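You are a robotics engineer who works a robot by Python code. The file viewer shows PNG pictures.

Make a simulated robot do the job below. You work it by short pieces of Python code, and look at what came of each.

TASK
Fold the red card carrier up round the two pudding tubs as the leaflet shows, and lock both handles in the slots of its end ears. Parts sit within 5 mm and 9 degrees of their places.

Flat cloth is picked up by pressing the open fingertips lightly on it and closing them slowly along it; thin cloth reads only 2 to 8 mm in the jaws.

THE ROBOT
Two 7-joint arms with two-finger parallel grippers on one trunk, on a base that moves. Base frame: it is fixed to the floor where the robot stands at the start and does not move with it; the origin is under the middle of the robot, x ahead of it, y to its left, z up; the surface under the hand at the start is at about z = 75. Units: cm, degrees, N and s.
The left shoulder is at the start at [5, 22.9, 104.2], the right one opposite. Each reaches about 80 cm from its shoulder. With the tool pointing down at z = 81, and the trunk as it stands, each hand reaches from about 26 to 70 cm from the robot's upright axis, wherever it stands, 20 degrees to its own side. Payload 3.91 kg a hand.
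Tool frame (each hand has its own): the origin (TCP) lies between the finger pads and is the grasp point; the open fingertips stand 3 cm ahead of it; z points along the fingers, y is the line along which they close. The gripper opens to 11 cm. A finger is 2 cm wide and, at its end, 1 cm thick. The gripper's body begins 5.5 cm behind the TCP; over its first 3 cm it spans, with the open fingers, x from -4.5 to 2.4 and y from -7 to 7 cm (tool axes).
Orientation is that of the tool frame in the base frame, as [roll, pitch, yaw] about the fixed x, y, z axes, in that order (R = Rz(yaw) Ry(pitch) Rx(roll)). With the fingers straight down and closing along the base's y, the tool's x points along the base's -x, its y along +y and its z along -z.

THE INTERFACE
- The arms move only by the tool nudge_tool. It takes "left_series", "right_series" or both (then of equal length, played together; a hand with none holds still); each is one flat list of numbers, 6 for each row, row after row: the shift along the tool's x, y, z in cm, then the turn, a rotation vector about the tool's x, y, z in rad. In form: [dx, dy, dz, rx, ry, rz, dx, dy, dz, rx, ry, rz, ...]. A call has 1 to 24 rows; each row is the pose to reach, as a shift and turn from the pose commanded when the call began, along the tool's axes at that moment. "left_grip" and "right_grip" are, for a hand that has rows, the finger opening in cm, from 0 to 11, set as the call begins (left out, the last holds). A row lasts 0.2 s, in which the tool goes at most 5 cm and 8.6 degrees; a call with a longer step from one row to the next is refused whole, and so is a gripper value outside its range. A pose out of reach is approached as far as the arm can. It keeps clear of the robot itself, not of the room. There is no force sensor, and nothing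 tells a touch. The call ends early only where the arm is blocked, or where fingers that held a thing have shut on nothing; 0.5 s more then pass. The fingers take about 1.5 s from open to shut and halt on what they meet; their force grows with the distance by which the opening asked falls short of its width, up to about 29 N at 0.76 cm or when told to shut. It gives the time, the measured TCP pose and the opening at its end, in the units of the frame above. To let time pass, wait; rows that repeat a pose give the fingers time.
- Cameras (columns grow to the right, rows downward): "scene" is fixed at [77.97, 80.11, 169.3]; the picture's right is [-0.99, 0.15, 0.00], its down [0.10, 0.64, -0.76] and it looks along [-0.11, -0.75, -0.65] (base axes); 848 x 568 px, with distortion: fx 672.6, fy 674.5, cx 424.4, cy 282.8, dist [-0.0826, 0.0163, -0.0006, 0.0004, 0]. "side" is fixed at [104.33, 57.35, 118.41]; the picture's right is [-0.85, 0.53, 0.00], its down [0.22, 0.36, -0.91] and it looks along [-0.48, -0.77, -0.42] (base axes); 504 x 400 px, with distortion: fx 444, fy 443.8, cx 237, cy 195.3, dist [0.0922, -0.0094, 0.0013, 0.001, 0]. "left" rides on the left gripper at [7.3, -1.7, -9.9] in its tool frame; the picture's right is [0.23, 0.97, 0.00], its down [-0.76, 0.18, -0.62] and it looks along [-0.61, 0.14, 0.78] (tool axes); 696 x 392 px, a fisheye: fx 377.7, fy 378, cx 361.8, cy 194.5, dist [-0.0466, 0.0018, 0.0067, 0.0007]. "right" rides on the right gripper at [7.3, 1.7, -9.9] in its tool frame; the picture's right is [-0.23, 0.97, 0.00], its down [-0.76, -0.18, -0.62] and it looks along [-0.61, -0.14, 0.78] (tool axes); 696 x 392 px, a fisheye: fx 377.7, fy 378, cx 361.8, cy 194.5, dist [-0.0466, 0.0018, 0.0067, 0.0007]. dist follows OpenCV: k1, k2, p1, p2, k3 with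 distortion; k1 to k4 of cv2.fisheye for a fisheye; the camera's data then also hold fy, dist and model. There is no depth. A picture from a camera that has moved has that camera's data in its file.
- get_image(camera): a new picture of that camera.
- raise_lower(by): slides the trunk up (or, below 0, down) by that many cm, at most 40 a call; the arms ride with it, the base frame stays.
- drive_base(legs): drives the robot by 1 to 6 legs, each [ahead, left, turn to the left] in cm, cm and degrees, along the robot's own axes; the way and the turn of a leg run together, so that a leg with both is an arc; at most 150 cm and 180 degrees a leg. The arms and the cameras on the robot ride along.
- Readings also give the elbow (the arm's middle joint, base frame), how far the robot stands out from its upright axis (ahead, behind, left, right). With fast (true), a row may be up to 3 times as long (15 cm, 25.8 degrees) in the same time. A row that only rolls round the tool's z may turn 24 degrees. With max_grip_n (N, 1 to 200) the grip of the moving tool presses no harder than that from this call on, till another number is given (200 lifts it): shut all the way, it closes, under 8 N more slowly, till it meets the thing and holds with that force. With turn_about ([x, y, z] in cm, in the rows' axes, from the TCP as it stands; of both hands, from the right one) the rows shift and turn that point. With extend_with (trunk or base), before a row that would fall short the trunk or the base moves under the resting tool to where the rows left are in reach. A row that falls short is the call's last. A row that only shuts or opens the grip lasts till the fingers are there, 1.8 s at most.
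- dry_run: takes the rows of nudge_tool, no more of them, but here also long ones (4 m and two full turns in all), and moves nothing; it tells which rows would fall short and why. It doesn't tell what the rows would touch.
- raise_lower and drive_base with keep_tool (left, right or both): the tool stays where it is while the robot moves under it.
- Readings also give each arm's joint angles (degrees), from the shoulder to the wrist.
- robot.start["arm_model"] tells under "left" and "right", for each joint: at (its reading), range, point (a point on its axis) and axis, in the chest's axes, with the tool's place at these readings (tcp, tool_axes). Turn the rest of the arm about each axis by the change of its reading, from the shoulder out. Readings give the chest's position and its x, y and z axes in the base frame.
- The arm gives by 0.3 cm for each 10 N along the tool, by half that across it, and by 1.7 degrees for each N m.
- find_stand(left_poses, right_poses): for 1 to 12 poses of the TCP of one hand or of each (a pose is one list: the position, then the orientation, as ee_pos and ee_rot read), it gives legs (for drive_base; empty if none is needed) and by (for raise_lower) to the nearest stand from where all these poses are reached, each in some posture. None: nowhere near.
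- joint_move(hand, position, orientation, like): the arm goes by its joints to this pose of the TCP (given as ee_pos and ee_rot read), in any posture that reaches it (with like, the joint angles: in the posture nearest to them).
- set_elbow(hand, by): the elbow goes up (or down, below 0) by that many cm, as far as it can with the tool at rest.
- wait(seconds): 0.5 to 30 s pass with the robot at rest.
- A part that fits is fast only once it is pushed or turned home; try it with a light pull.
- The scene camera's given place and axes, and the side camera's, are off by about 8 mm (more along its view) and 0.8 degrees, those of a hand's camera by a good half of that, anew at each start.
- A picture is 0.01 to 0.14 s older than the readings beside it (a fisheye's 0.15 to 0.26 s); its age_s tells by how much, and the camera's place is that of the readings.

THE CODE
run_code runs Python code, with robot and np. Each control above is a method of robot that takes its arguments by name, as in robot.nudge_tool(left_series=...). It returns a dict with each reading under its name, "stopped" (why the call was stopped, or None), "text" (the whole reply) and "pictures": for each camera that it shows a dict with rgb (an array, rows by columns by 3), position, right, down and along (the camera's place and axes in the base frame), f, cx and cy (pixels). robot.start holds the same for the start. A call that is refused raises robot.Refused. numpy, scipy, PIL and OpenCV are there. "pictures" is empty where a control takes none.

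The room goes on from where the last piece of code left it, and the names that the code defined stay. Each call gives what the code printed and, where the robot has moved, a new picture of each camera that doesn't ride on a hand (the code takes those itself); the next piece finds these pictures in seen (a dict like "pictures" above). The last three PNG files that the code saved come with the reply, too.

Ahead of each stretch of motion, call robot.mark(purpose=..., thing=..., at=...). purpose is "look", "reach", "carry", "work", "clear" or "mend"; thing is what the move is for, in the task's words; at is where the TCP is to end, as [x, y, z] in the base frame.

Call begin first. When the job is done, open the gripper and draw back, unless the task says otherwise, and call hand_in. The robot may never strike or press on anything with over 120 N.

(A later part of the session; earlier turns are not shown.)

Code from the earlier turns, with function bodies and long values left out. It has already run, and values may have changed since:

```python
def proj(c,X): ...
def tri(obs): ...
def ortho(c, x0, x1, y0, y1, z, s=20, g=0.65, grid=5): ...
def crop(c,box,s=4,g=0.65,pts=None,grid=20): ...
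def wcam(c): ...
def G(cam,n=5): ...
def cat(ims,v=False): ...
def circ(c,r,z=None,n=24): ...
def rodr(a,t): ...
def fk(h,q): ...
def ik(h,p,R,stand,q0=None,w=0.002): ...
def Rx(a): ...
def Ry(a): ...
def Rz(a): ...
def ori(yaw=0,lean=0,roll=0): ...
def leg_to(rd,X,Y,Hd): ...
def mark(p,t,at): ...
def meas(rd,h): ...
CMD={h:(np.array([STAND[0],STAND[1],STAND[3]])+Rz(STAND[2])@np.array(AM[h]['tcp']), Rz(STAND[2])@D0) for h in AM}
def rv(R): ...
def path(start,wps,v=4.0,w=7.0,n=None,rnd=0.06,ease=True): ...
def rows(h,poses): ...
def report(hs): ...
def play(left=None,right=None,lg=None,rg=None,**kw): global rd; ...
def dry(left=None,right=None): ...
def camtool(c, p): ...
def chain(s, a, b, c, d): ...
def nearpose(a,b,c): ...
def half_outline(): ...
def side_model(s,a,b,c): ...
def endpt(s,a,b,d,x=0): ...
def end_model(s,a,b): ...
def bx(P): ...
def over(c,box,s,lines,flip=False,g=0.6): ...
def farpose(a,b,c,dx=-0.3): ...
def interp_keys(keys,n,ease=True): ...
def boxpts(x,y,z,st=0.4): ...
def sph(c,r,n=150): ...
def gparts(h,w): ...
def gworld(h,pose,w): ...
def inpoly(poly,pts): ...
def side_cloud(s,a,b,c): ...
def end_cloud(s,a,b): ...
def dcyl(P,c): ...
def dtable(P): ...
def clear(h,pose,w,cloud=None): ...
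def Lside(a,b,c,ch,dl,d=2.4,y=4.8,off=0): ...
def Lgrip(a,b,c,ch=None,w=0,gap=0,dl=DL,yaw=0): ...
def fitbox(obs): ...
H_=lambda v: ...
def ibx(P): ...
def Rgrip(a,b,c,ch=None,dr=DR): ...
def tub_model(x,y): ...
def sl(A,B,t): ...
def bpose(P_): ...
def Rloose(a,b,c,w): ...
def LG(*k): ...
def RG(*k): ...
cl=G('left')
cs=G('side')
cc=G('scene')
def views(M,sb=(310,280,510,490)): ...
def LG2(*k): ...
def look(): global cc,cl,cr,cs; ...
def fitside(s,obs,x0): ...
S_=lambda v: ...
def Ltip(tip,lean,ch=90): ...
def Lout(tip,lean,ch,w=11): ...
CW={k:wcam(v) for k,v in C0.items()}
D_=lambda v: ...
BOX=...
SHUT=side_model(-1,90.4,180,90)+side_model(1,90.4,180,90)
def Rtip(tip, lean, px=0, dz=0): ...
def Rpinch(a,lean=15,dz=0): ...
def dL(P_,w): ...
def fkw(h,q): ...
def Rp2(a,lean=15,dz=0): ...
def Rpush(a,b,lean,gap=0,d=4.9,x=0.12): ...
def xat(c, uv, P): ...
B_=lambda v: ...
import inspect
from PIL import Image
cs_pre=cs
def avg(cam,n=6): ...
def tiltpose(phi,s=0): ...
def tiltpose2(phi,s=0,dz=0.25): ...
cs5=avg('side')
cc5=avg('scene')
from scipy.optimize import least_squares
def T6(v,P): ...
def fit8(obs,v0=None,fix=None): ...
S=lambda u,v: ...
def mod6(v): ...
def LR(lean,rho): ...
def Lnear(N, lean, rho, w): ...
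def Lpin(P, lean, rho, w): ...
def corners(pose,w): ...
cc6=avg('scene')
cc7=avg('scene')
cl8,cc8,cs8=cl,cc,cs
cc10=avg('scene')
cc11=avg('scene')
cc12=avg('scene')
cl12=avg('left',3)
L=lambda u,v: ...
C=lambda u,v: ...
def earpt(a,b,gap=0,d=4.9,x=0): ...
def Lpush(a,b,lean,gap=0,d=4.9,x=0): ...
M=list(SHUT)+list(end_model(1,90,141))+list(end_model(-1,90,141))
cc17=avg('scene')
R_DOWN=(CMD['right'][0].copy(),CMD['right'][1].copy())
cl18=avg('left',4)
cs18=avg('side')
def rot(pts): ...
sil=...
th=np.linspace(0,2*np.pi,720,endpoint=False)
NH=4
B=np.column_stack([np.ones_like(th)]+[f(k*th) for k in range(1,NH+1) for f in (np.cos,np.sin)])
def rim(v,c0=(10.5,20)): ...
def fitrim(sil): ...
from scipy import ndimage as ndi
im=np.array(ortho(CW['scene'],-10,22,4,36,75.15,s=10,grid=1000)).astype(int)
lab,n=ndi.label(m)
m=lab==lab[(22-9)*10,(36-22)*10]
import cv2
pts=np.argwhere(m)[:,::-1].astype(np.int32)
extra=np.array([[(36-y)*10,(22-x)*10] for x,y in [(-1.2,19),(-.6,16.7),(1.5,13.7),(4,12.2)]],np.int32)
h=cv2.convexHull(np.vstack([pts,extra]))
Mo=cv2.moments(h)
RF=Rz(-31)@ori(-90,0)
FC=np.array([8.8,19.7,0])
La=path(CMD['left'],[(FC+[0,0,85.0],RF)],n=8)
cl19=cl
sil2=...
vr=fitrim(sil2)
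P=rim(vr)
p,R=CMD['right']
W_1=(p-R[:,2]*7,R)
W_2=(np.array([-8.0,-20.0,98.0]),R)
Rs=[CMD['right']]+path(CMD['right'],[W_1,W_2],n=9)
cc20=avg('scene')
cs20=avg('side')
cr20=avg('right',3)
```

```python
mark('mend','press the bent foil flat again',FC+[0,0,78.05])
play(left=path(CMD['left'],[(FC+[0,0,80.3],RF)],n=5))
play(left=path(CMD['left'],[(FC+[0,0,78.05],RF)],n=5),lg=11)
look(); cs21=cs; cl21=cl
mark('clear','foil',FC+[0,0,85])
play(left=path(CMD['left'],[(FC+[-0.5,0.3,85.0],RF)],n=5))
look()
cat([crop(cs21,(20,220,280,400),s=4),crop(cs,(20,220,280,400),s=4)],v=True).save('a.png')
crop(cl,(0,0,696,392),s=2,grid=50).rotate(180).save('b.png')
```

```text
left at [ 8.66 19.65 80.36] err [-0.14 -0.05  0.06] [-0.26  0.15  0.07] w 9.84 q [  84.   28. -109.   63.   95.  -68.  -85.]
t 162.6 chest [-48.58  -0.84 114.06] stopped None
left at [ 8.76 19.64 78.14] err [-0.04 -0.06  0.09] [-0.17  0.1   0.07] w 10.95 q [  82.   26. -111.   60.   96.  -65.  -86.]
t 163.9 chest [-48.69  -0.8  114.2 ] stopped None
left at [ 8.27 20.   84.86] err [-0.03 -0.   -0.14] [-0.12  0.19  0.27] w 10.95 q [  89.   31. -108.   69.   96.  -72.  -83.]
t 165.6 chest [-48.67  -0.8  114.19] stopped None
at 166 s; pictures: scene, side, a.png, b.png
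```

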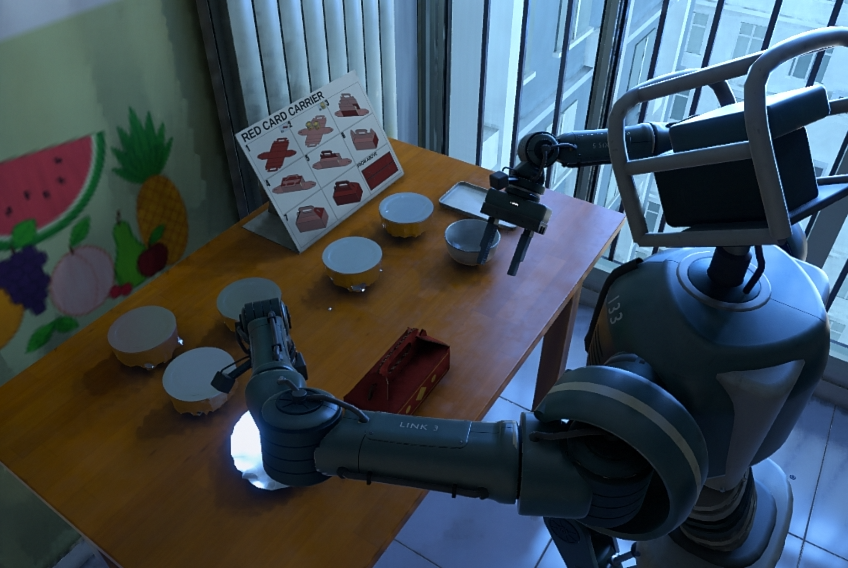

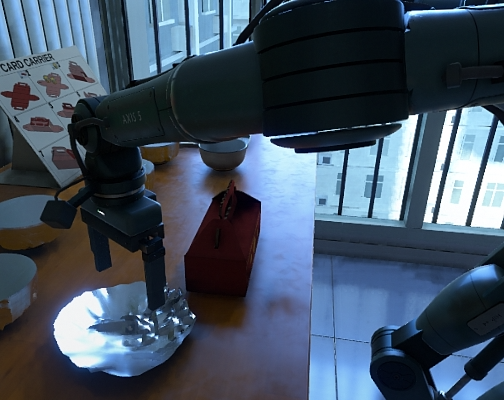

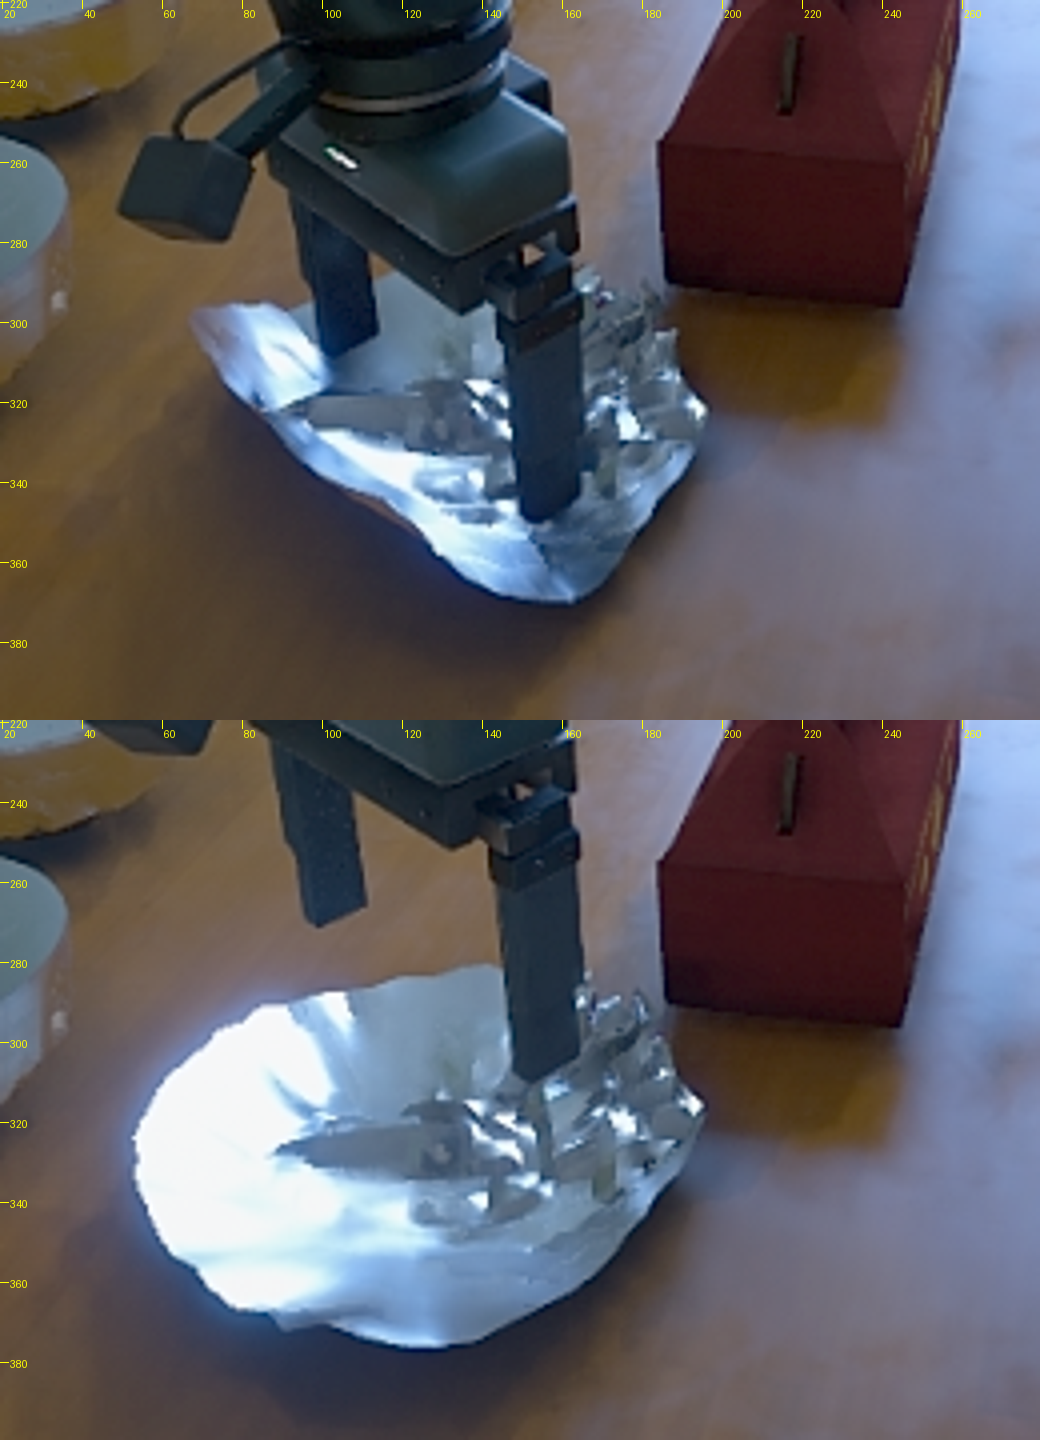

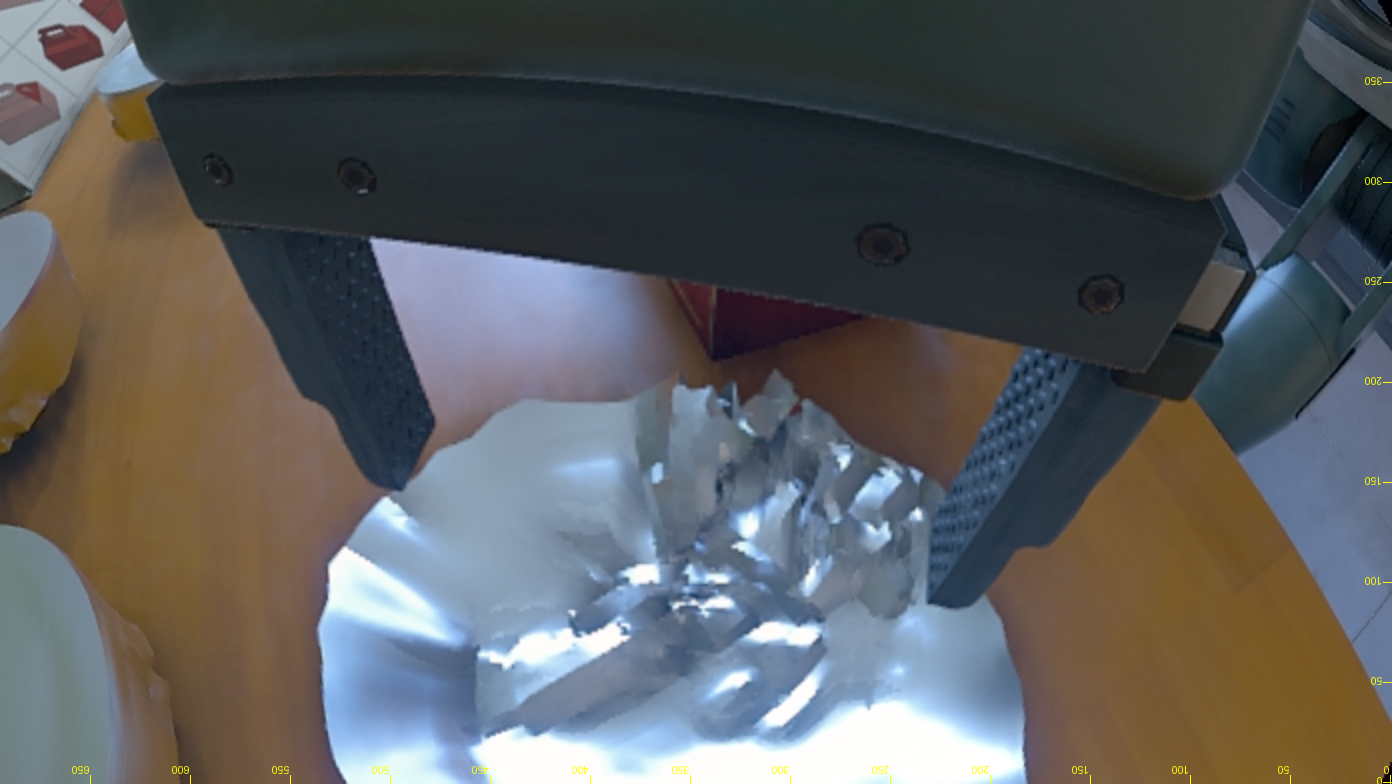

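```python
cs22,cl22,cc22=cs,cl,cc
sil3=[(cs22,[(20+u/4-.5,220+(v-720)/4-.5) for u,v in [(490,966),(400,977),(340,990),(270,1008),(200,1050),(155,1100),(134,1150),(142,1200),(170,1250),(215,1300),(285,1328),(370,1342),(440,1347),(500,1333),(570,1295),(630,1230),(680,1170),(705,1105),(665,1035),(640,992),(588,972)]],1),
(cl22,rot([(525,399),(470,435),(400,490),(330,565),(318,630),(325,720),(343,780),(620,402),(680,375),(775,370),(850,440),(930,480),(990,600),(1020,680),(1023,780)]),.5),
(cc22,[(247,411),(236,424),(231,440),(232,458),(240,473),(252,484),(268,489),(285,488)],1)]
vr=fitrim(sil3); P=rim(vr); print(np.round(P[::45],1))
Mo=cv2.moments(P[:,:2].astype(np.float32)); print(Mo['m10']/Mo['m00'],Mo['m01']/Mo['m00'],Mo['m00'])
print('anchor',tri([(cs22,(179.5,287.5)),(cl22,rot([(775,370)])[0])]),'spike',tri([(cs22,(166.5,282.5)),(cl22,rot([(680,375)])[0])]),'corner',tri([(cs22,(141,281)),(cl22,rot([(525,399)])[0])]))
crop(cc22,(210,390,310,500),s=8,grid=10).save('a.png')
```

```text
rms 1.4559932494484522
[[17.3 20.  77.6]
 [17.1 22.7 77.6]
 [15.9 25.4 77.8]
 [13.8 27.9 78.4]
 [10.5 30.2 78.6]
 [ 5.9 31.  78. ]
 [ 1.8 28.7 77.4]
 [-0.2 24.5 77. ]
 [-0.6 20.  76.8]
 [ 0.5 15.9 76.7]
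 [ 3.7 13.2 77. ]
 [ 7.5 12.8 77.5]
 [10.5 13.  77.2]
 [13.4 13.1 76.3]
 [16.  14.5 76.2]
 [17.1 17.2 76.9]]
8.208189322202598 21.38322909837488 269.1541899471562
anchor (array([ 2.98, 14.64, 78.42]), [0.004975844082856876, 0.0049758440828499865]) spike (array([ 5.49, 13.47, 77.95]), [0.11312595017758792, 0.1131259501775919]) corner (array([10.17, 12.02, 76.6 ]), [0.015611717701989184, 0.01561171770198855])
at 166 s; pictures: a.png
```

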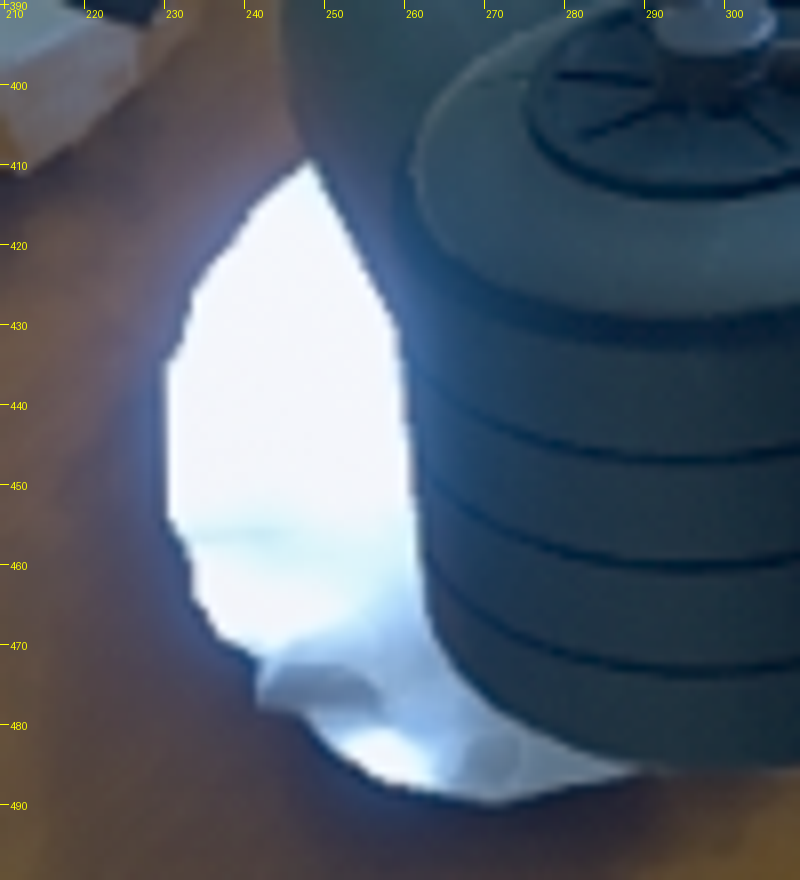

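```python
E=(np.array([-8.0,24.0,97.0]),Rz(-15)@ori(-90,22))
La=path(CMD['left'],[(np.array([5.5,21.0,90.0]),Rz(-27)@ori(-90,6)),E],n=8)
dry(left=La)
mark('clear','red card carrier',E[0])
play(left=La)
cc23=avg('scene'); cs23=avg('side'); cl23=avg('left',3); cr23=avg('right',3)
BOX[0],BOX[1],BOX[2]=-0.5,0.3,3.6
M=list(SHUT)+list(end_model(1,90,141))+list(end_model(-1,90,141))
cat([crop(cc23,(330,315,460,450),s=6,grid=20),over(cc23,(330,315,460,450),6,M)]).save('a.png')
cat([over(cs23,(170,170,280,305),6,M),over(cr23,(370,0,550,100),5,M)]).save('b.png')
Image.fromarray(np.vstack([CW['scene']['rgb'],cc23['rgb']])).save('c.png')
```

```text
every row is in reach
left at [-8.21 23.81 97.01] err [-0.21 -0.19  0.01] [ 0.19 -0.05  0.07] w 10.95 q [ 100.   67. -102.  111.  112.  -77.  -64.]
t 167.7 chest [-48.59  -0.87 114.23] stopped None
Traceback (most recent call last):
  File "code112", line 6, in <module>
    cc23=avg('scene'); cs23=avg('side'); cl23=avg('left',3); cr23=avg('right',3)
  File "code73", line 2, in avg
    cs_=[G(cam) for _ in range(n)]
         ~^^^^^
  File "code7", line 10, in G
    c=grab(cam,n); c['name']=cam; w=wcam(c); w['raw']=c; return w
                                    ~~~~^^^
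  File "code7", line 6, in wcam
    o=corr(c,E[c['name']]); o['position']=b2w(o['position'])
             ~^^^^^^^^^^^
TypeError: tuple indices must be integers or slices, not str
at 168 s; pictures: scene, side
```

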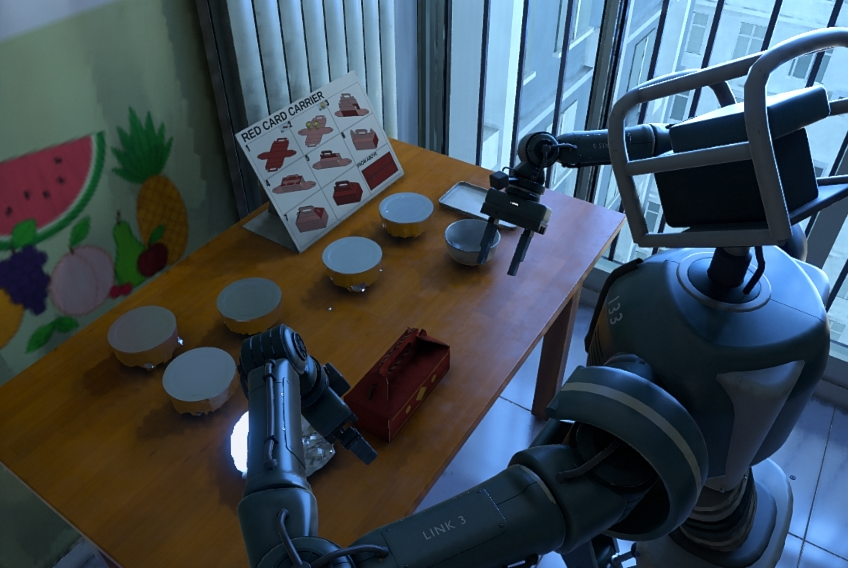

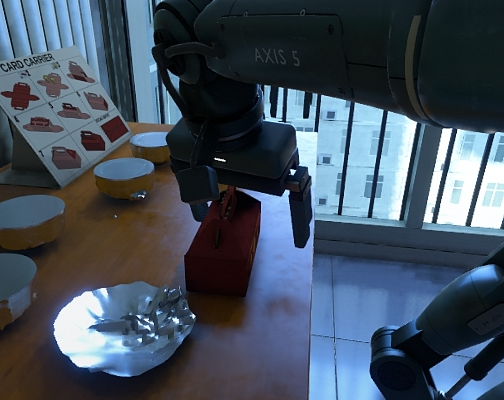

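```python
def fresh(c,cam,n=6):
    o=dict(c); o['rgb']=np.mean([robot.get_image(camera=cam)['pictures'][cam]['rgb'].astype(float) for _ in range(n)],0).round().astype(np.uint8); return o
cc23=fresh(cc22,'scene'); cs23=fresh(cs22,'side'); cr23=fresh(cr20,'right'); cl23=fresh(cl22,'left')
BOX[0],BOX[1],BOX[2]=-0.5,0.3,3.6
M=list(SHUT)+list(end_model(1,90,141))+list(end_model(-1,90,141))
cat([crop(cc23,(330,315,460,450),s=6,grid=20),over(cc23,(330,315,460,450),6,M)]).save('a.png')
cat([over(cs23,(170,170,280,305),6,M),over(cr23,(370,0,550,100),5,M)]).save('b.png')
Image.fromarray(np.vstack([CW['scene']['rgb'],cc23['rgb']]).astype(np.uint8)).save('c.png')
```

```text
at 168 s; pictures: a.png, b.png, c.png
```

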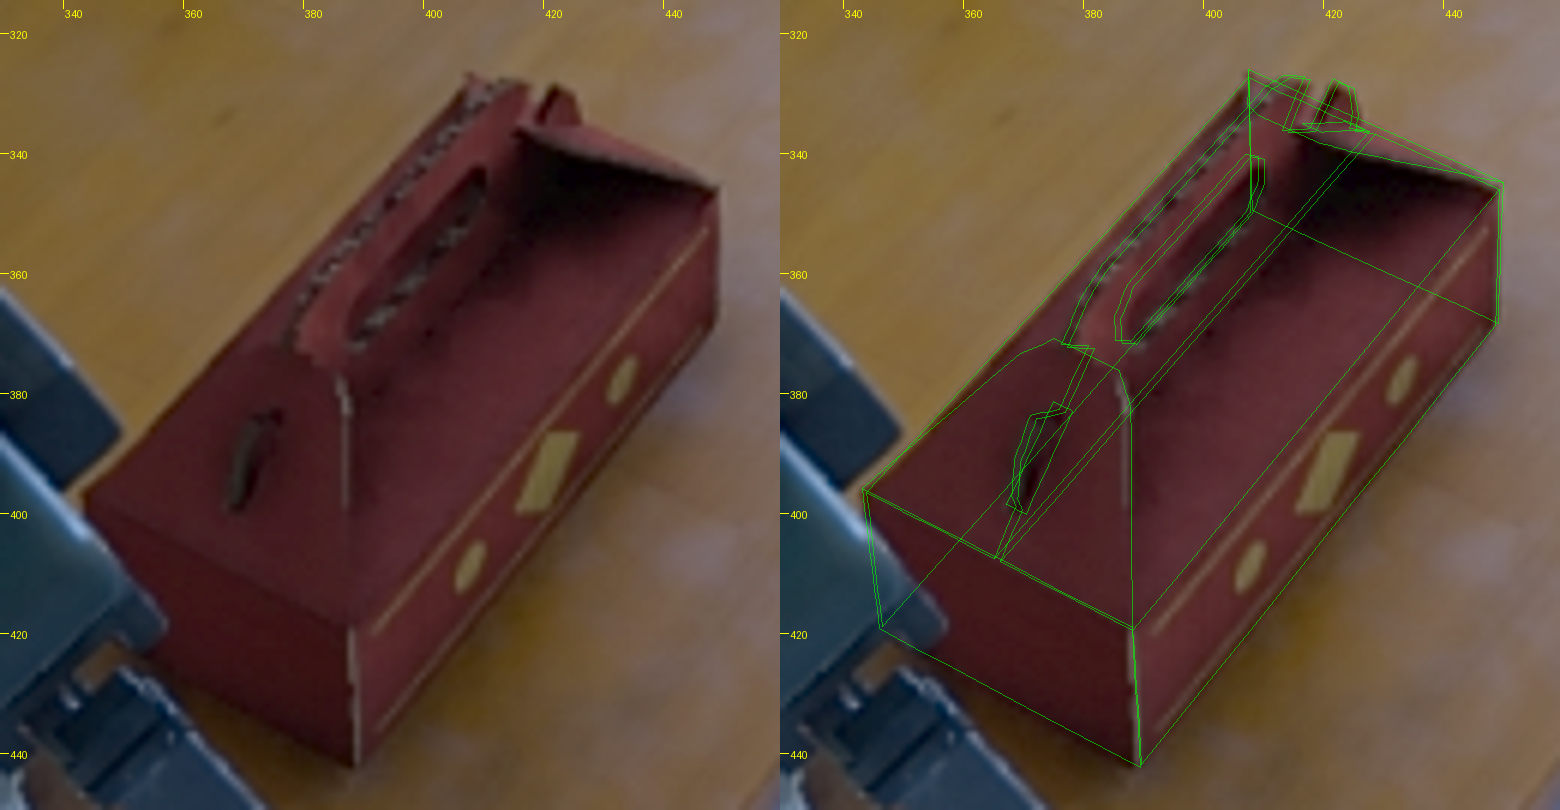

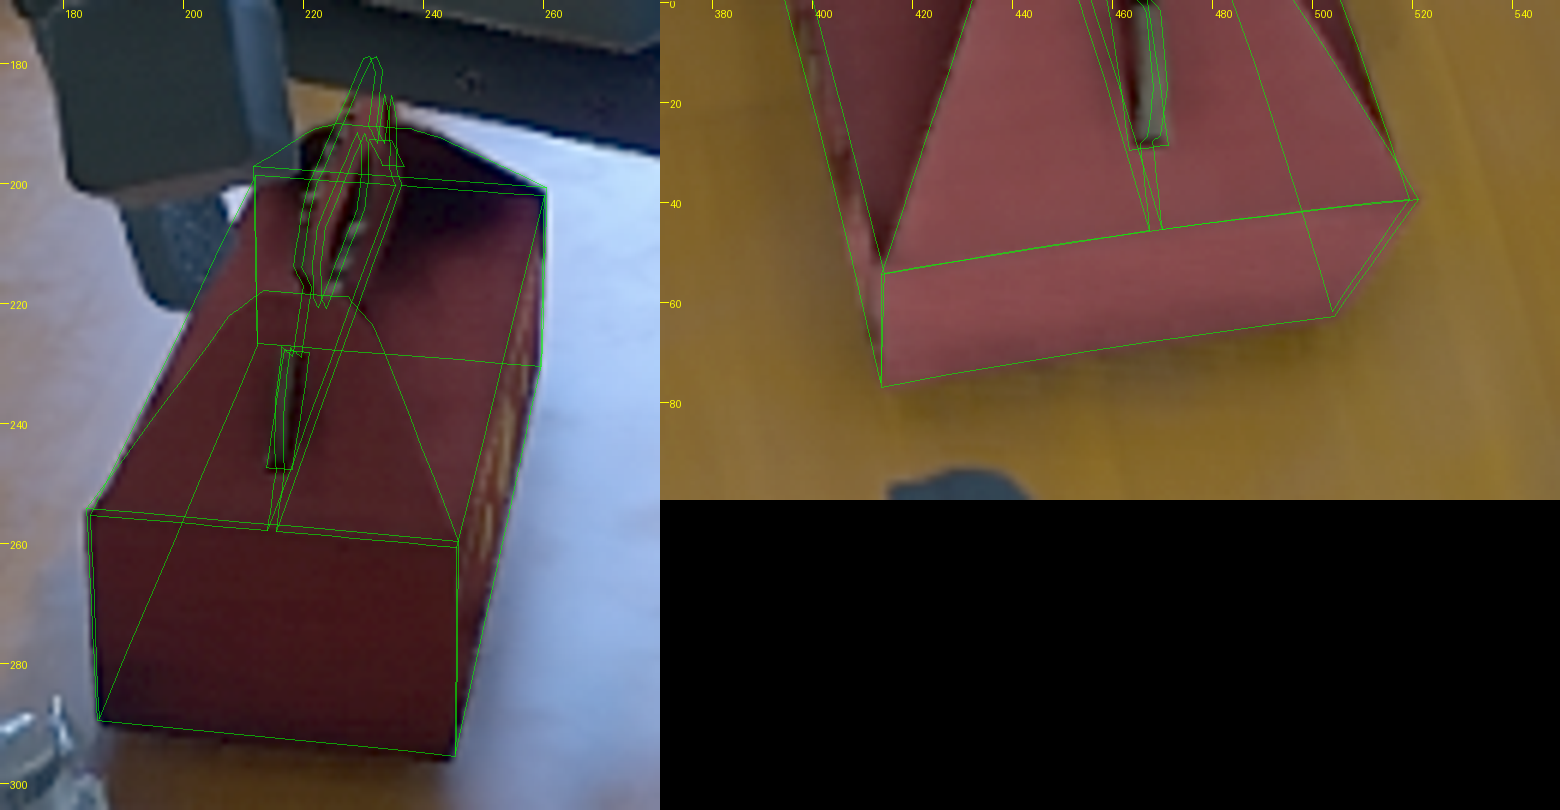

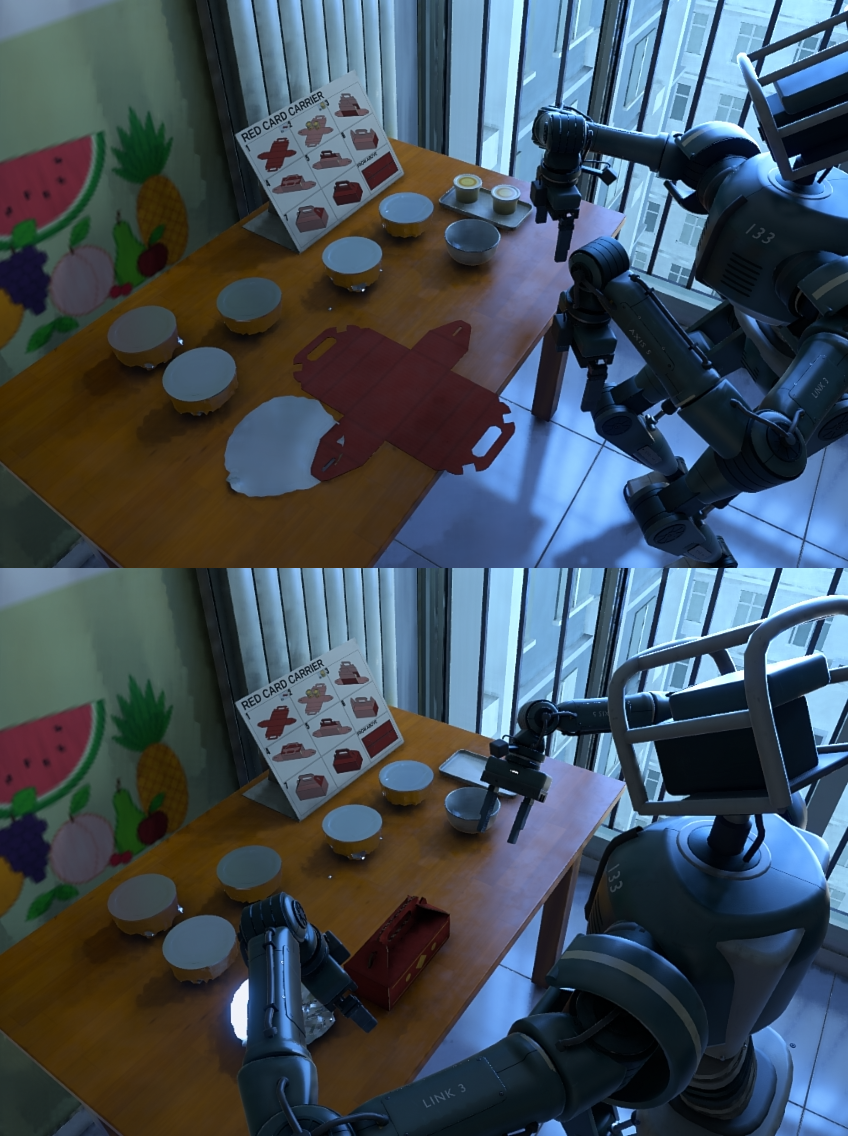

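```python
Bf=list(BOX)
t=np.linspace(0,2*np.pi,60); ring=[np.column_stack([0.3+3.0*np.cos(t),4.7+3.0*np.sin(t),np.full(60,75.2)])]
BOX[0],BOX[1],BOX[2]=-0.79,0.36,2.86
a=over(cs_pre,(180,240,255,305),8,ring+list(SHUT))
BOX[0],BOX[1],BOX[2]=-0.785,0.27,3.64
b=over(cc11,(335,385,410,450),8,ring+list(SHUT))
BOX[0],BOX[1],BOX[2]=Bf
cat([a,b]).save('a.png')
```

```text
at 168 s; pictures: a.png
```

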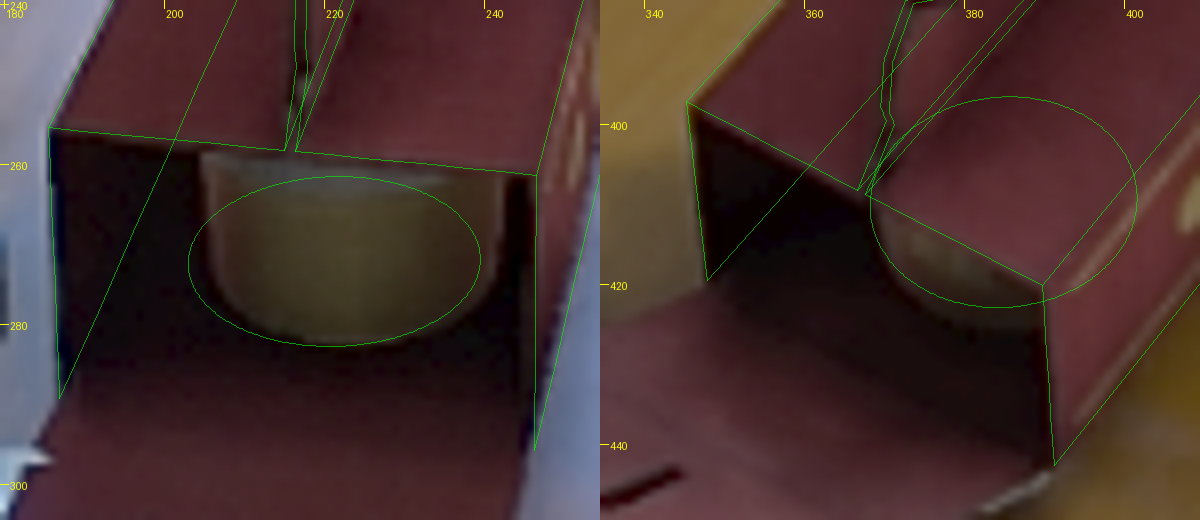

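```python
ring=[np.column_stack([0.0+2.85*np.cos(t),4.85+2.85*np.sin(t),np.full(60,75.2)])]
def m6(v): return [np.array([ibx(T6(v,p)) for p in l]) for l in list(SHUT)+ring]
Vpre=[-0.79,0.36,0,2.86,0,0]; V5=[-0.66,0.16,0.54,2.7,4.57,0.22]; V12=[-0.79,0.32,0.05,3.62,0,0]
sb=(180,235,255,300); cb=(335,380,410,445)
cat([cat([over(cs_pre,sb,8,m6(Vpre),g=.45),over(cs5,sb,8,m6(V5),g=.45)]),cat([over(cc5,cb,8,m6(V5),g=.45),over(cc12,cb,8,m6(V12),g=.45)])],v=True).save('a.png')
```

```text
at 168 s; pictures: a.png
```

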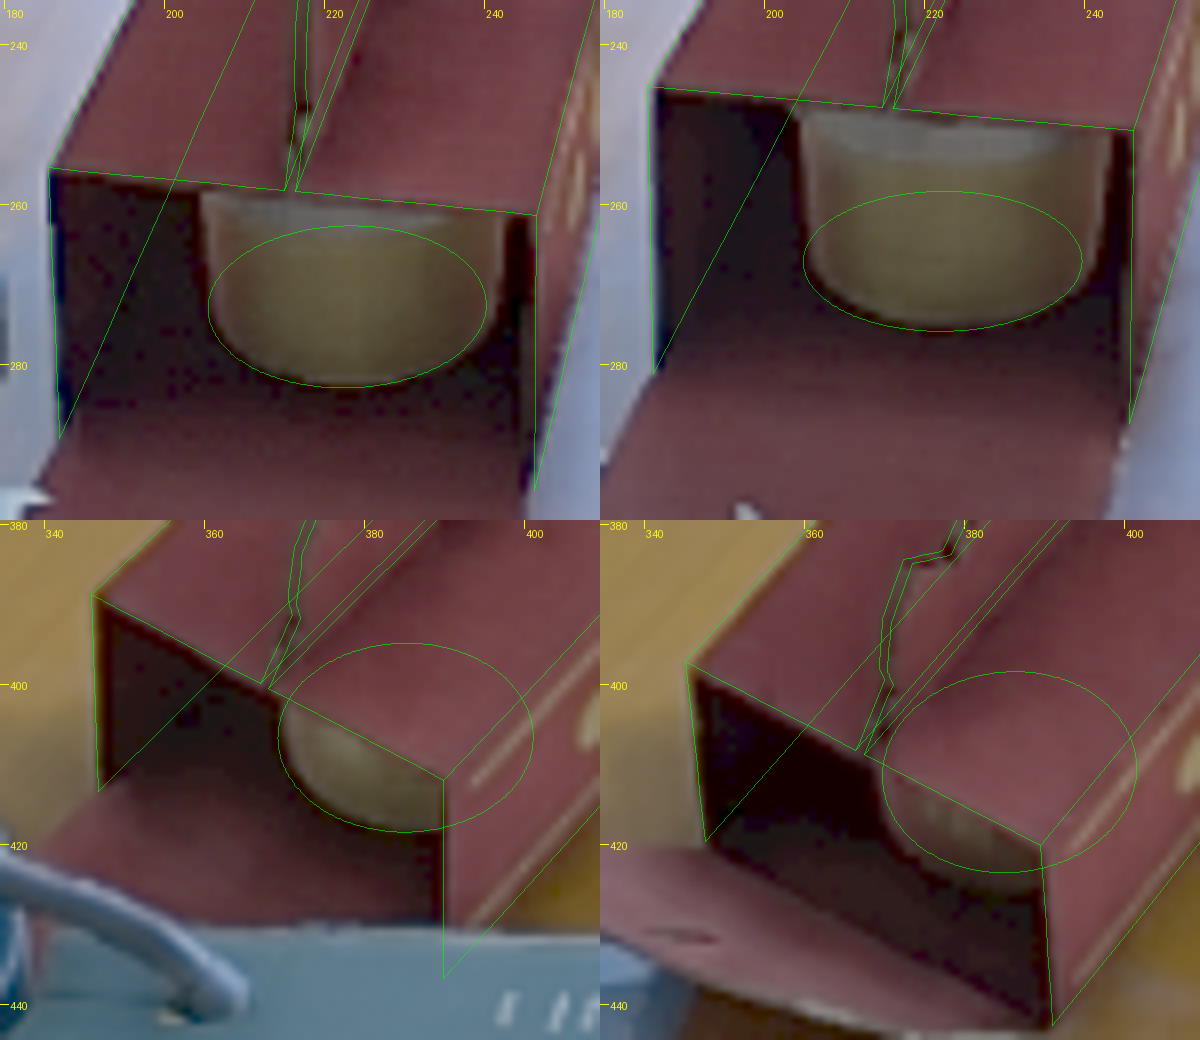

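```python
cb=(338,378,400,448)
cat([cat([crop(c,cb,s=9,grid=10,g=.45) for c in (cc5,cc6,cc7)]),cat([crop(c,cb,s=9,grid=10,g=.45) for c in (cc8,cc10,cc12)])],v=True).save('a.png')
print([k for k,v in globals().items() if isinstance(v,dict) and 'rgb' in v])
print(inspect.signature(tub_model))
crop(CW['side'],(0,50,135,190),s=9,grid=200).save('b.png')
```

```text
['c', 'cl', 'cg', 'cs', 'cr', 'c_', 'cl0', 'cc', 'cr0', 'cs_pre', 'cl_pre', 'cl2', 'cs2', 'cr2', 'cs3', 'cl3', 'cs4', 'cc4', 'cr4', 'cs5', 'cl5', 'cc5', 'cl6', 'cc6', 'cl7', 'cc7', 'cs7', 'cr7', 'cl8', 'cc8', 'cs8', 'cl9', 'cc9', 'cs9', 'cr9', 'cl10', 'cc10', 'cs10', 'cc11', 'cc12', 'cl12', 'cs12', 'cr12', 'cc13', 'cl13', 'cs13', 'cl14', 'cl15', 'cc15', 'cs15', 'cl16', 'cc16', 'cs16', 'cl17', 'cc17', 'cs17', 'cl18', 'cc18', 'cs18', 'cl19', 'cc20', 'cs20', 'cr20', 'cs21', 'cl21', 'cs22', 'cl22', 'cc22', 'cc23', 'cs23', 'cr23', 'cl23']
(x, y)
at 168 s; pictures: a.png, b.png
```

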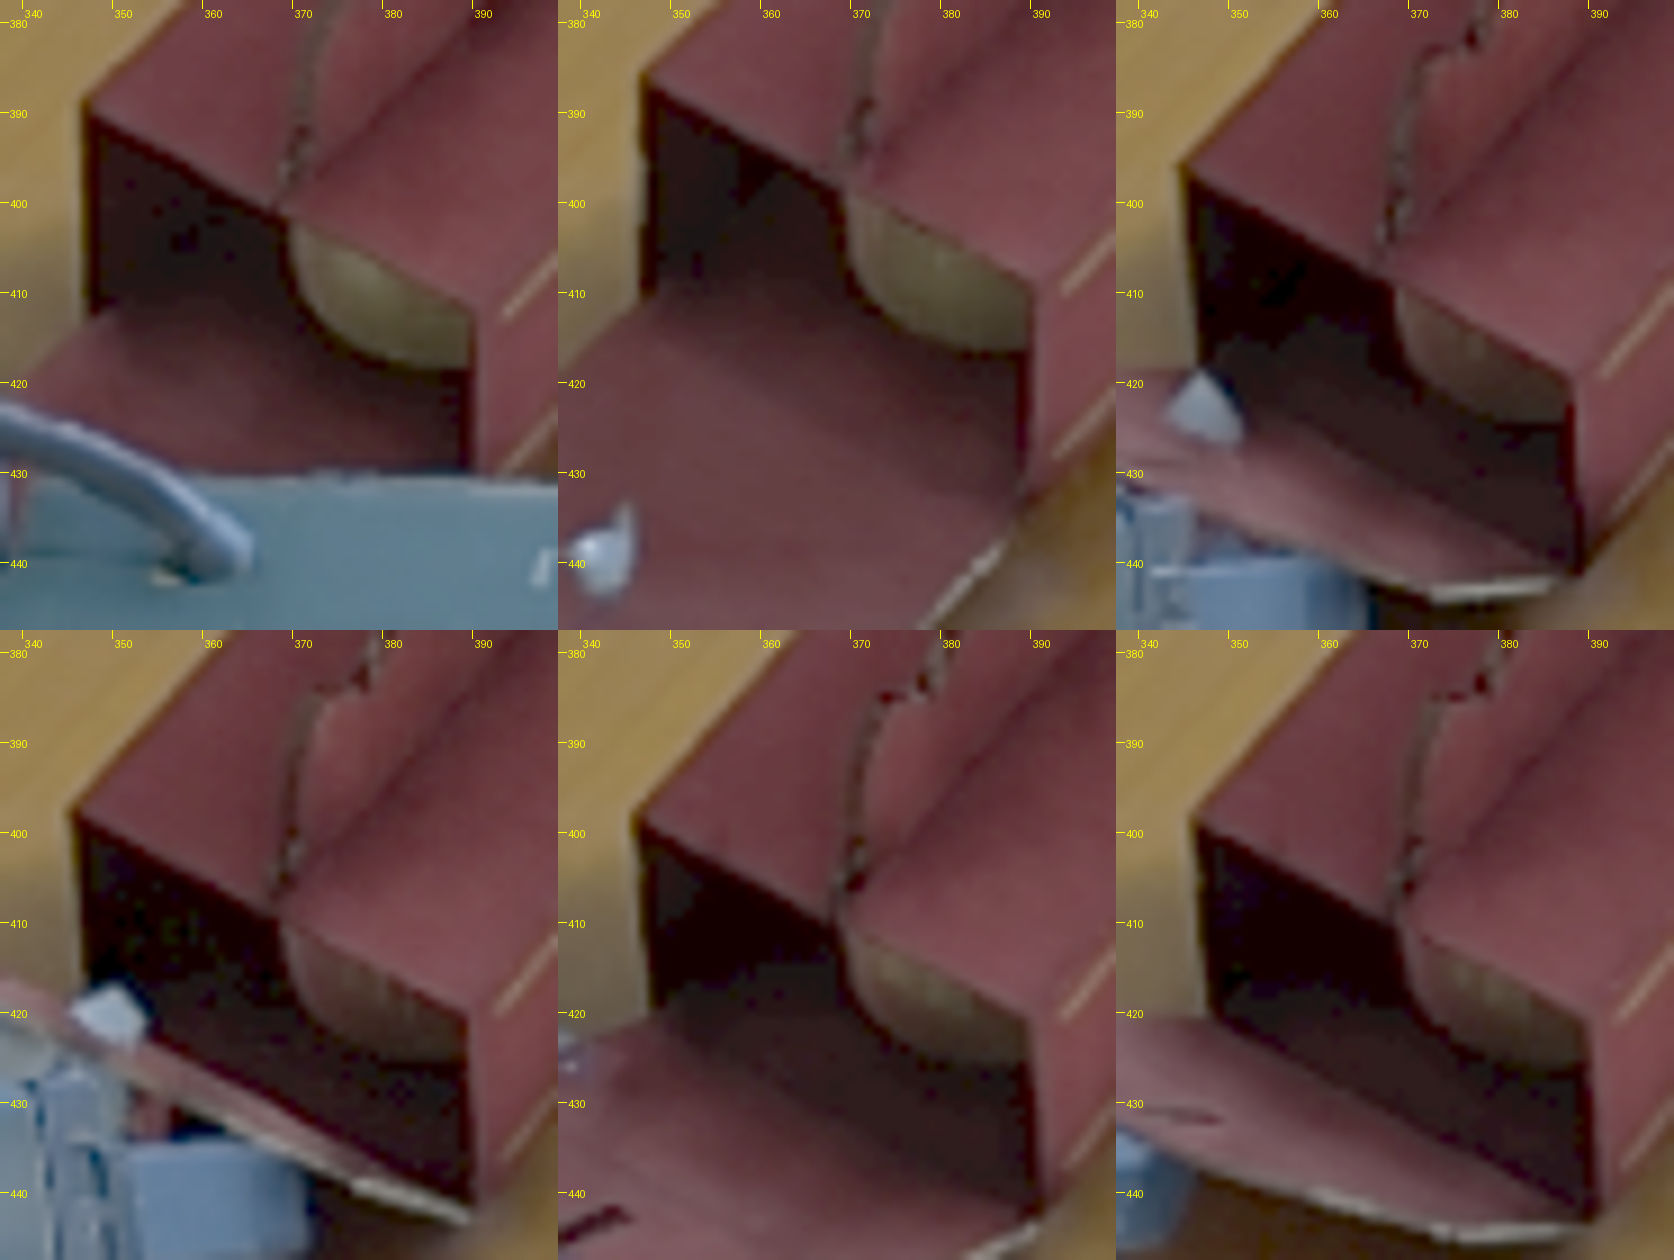

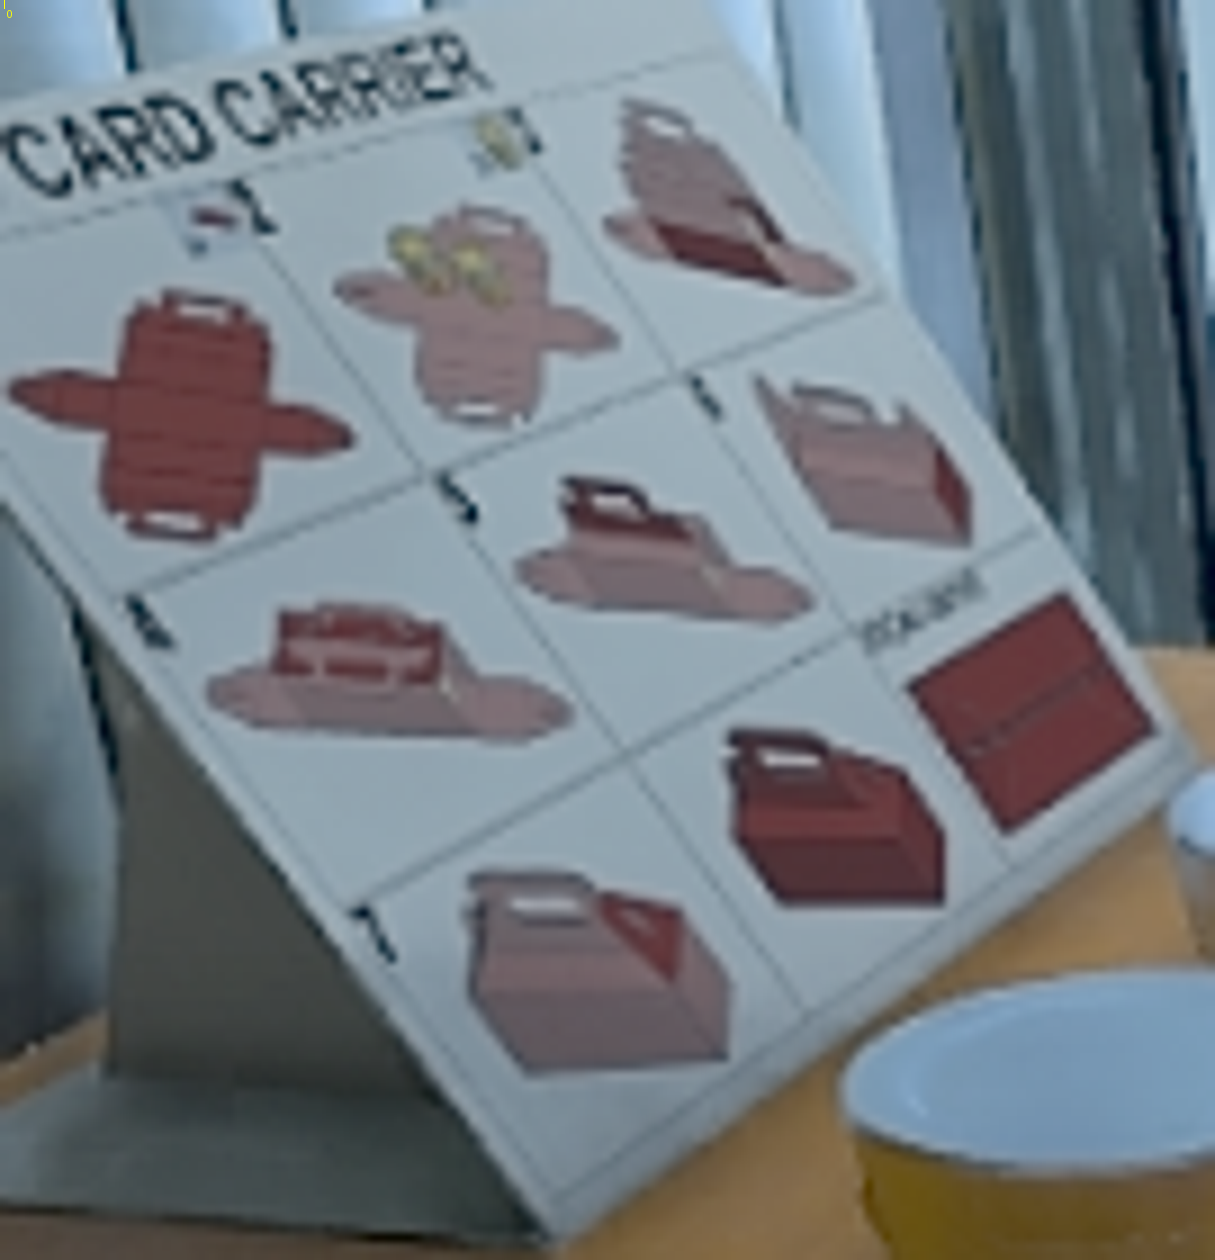

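Request:
hand_in()

```text
Handed in.
```

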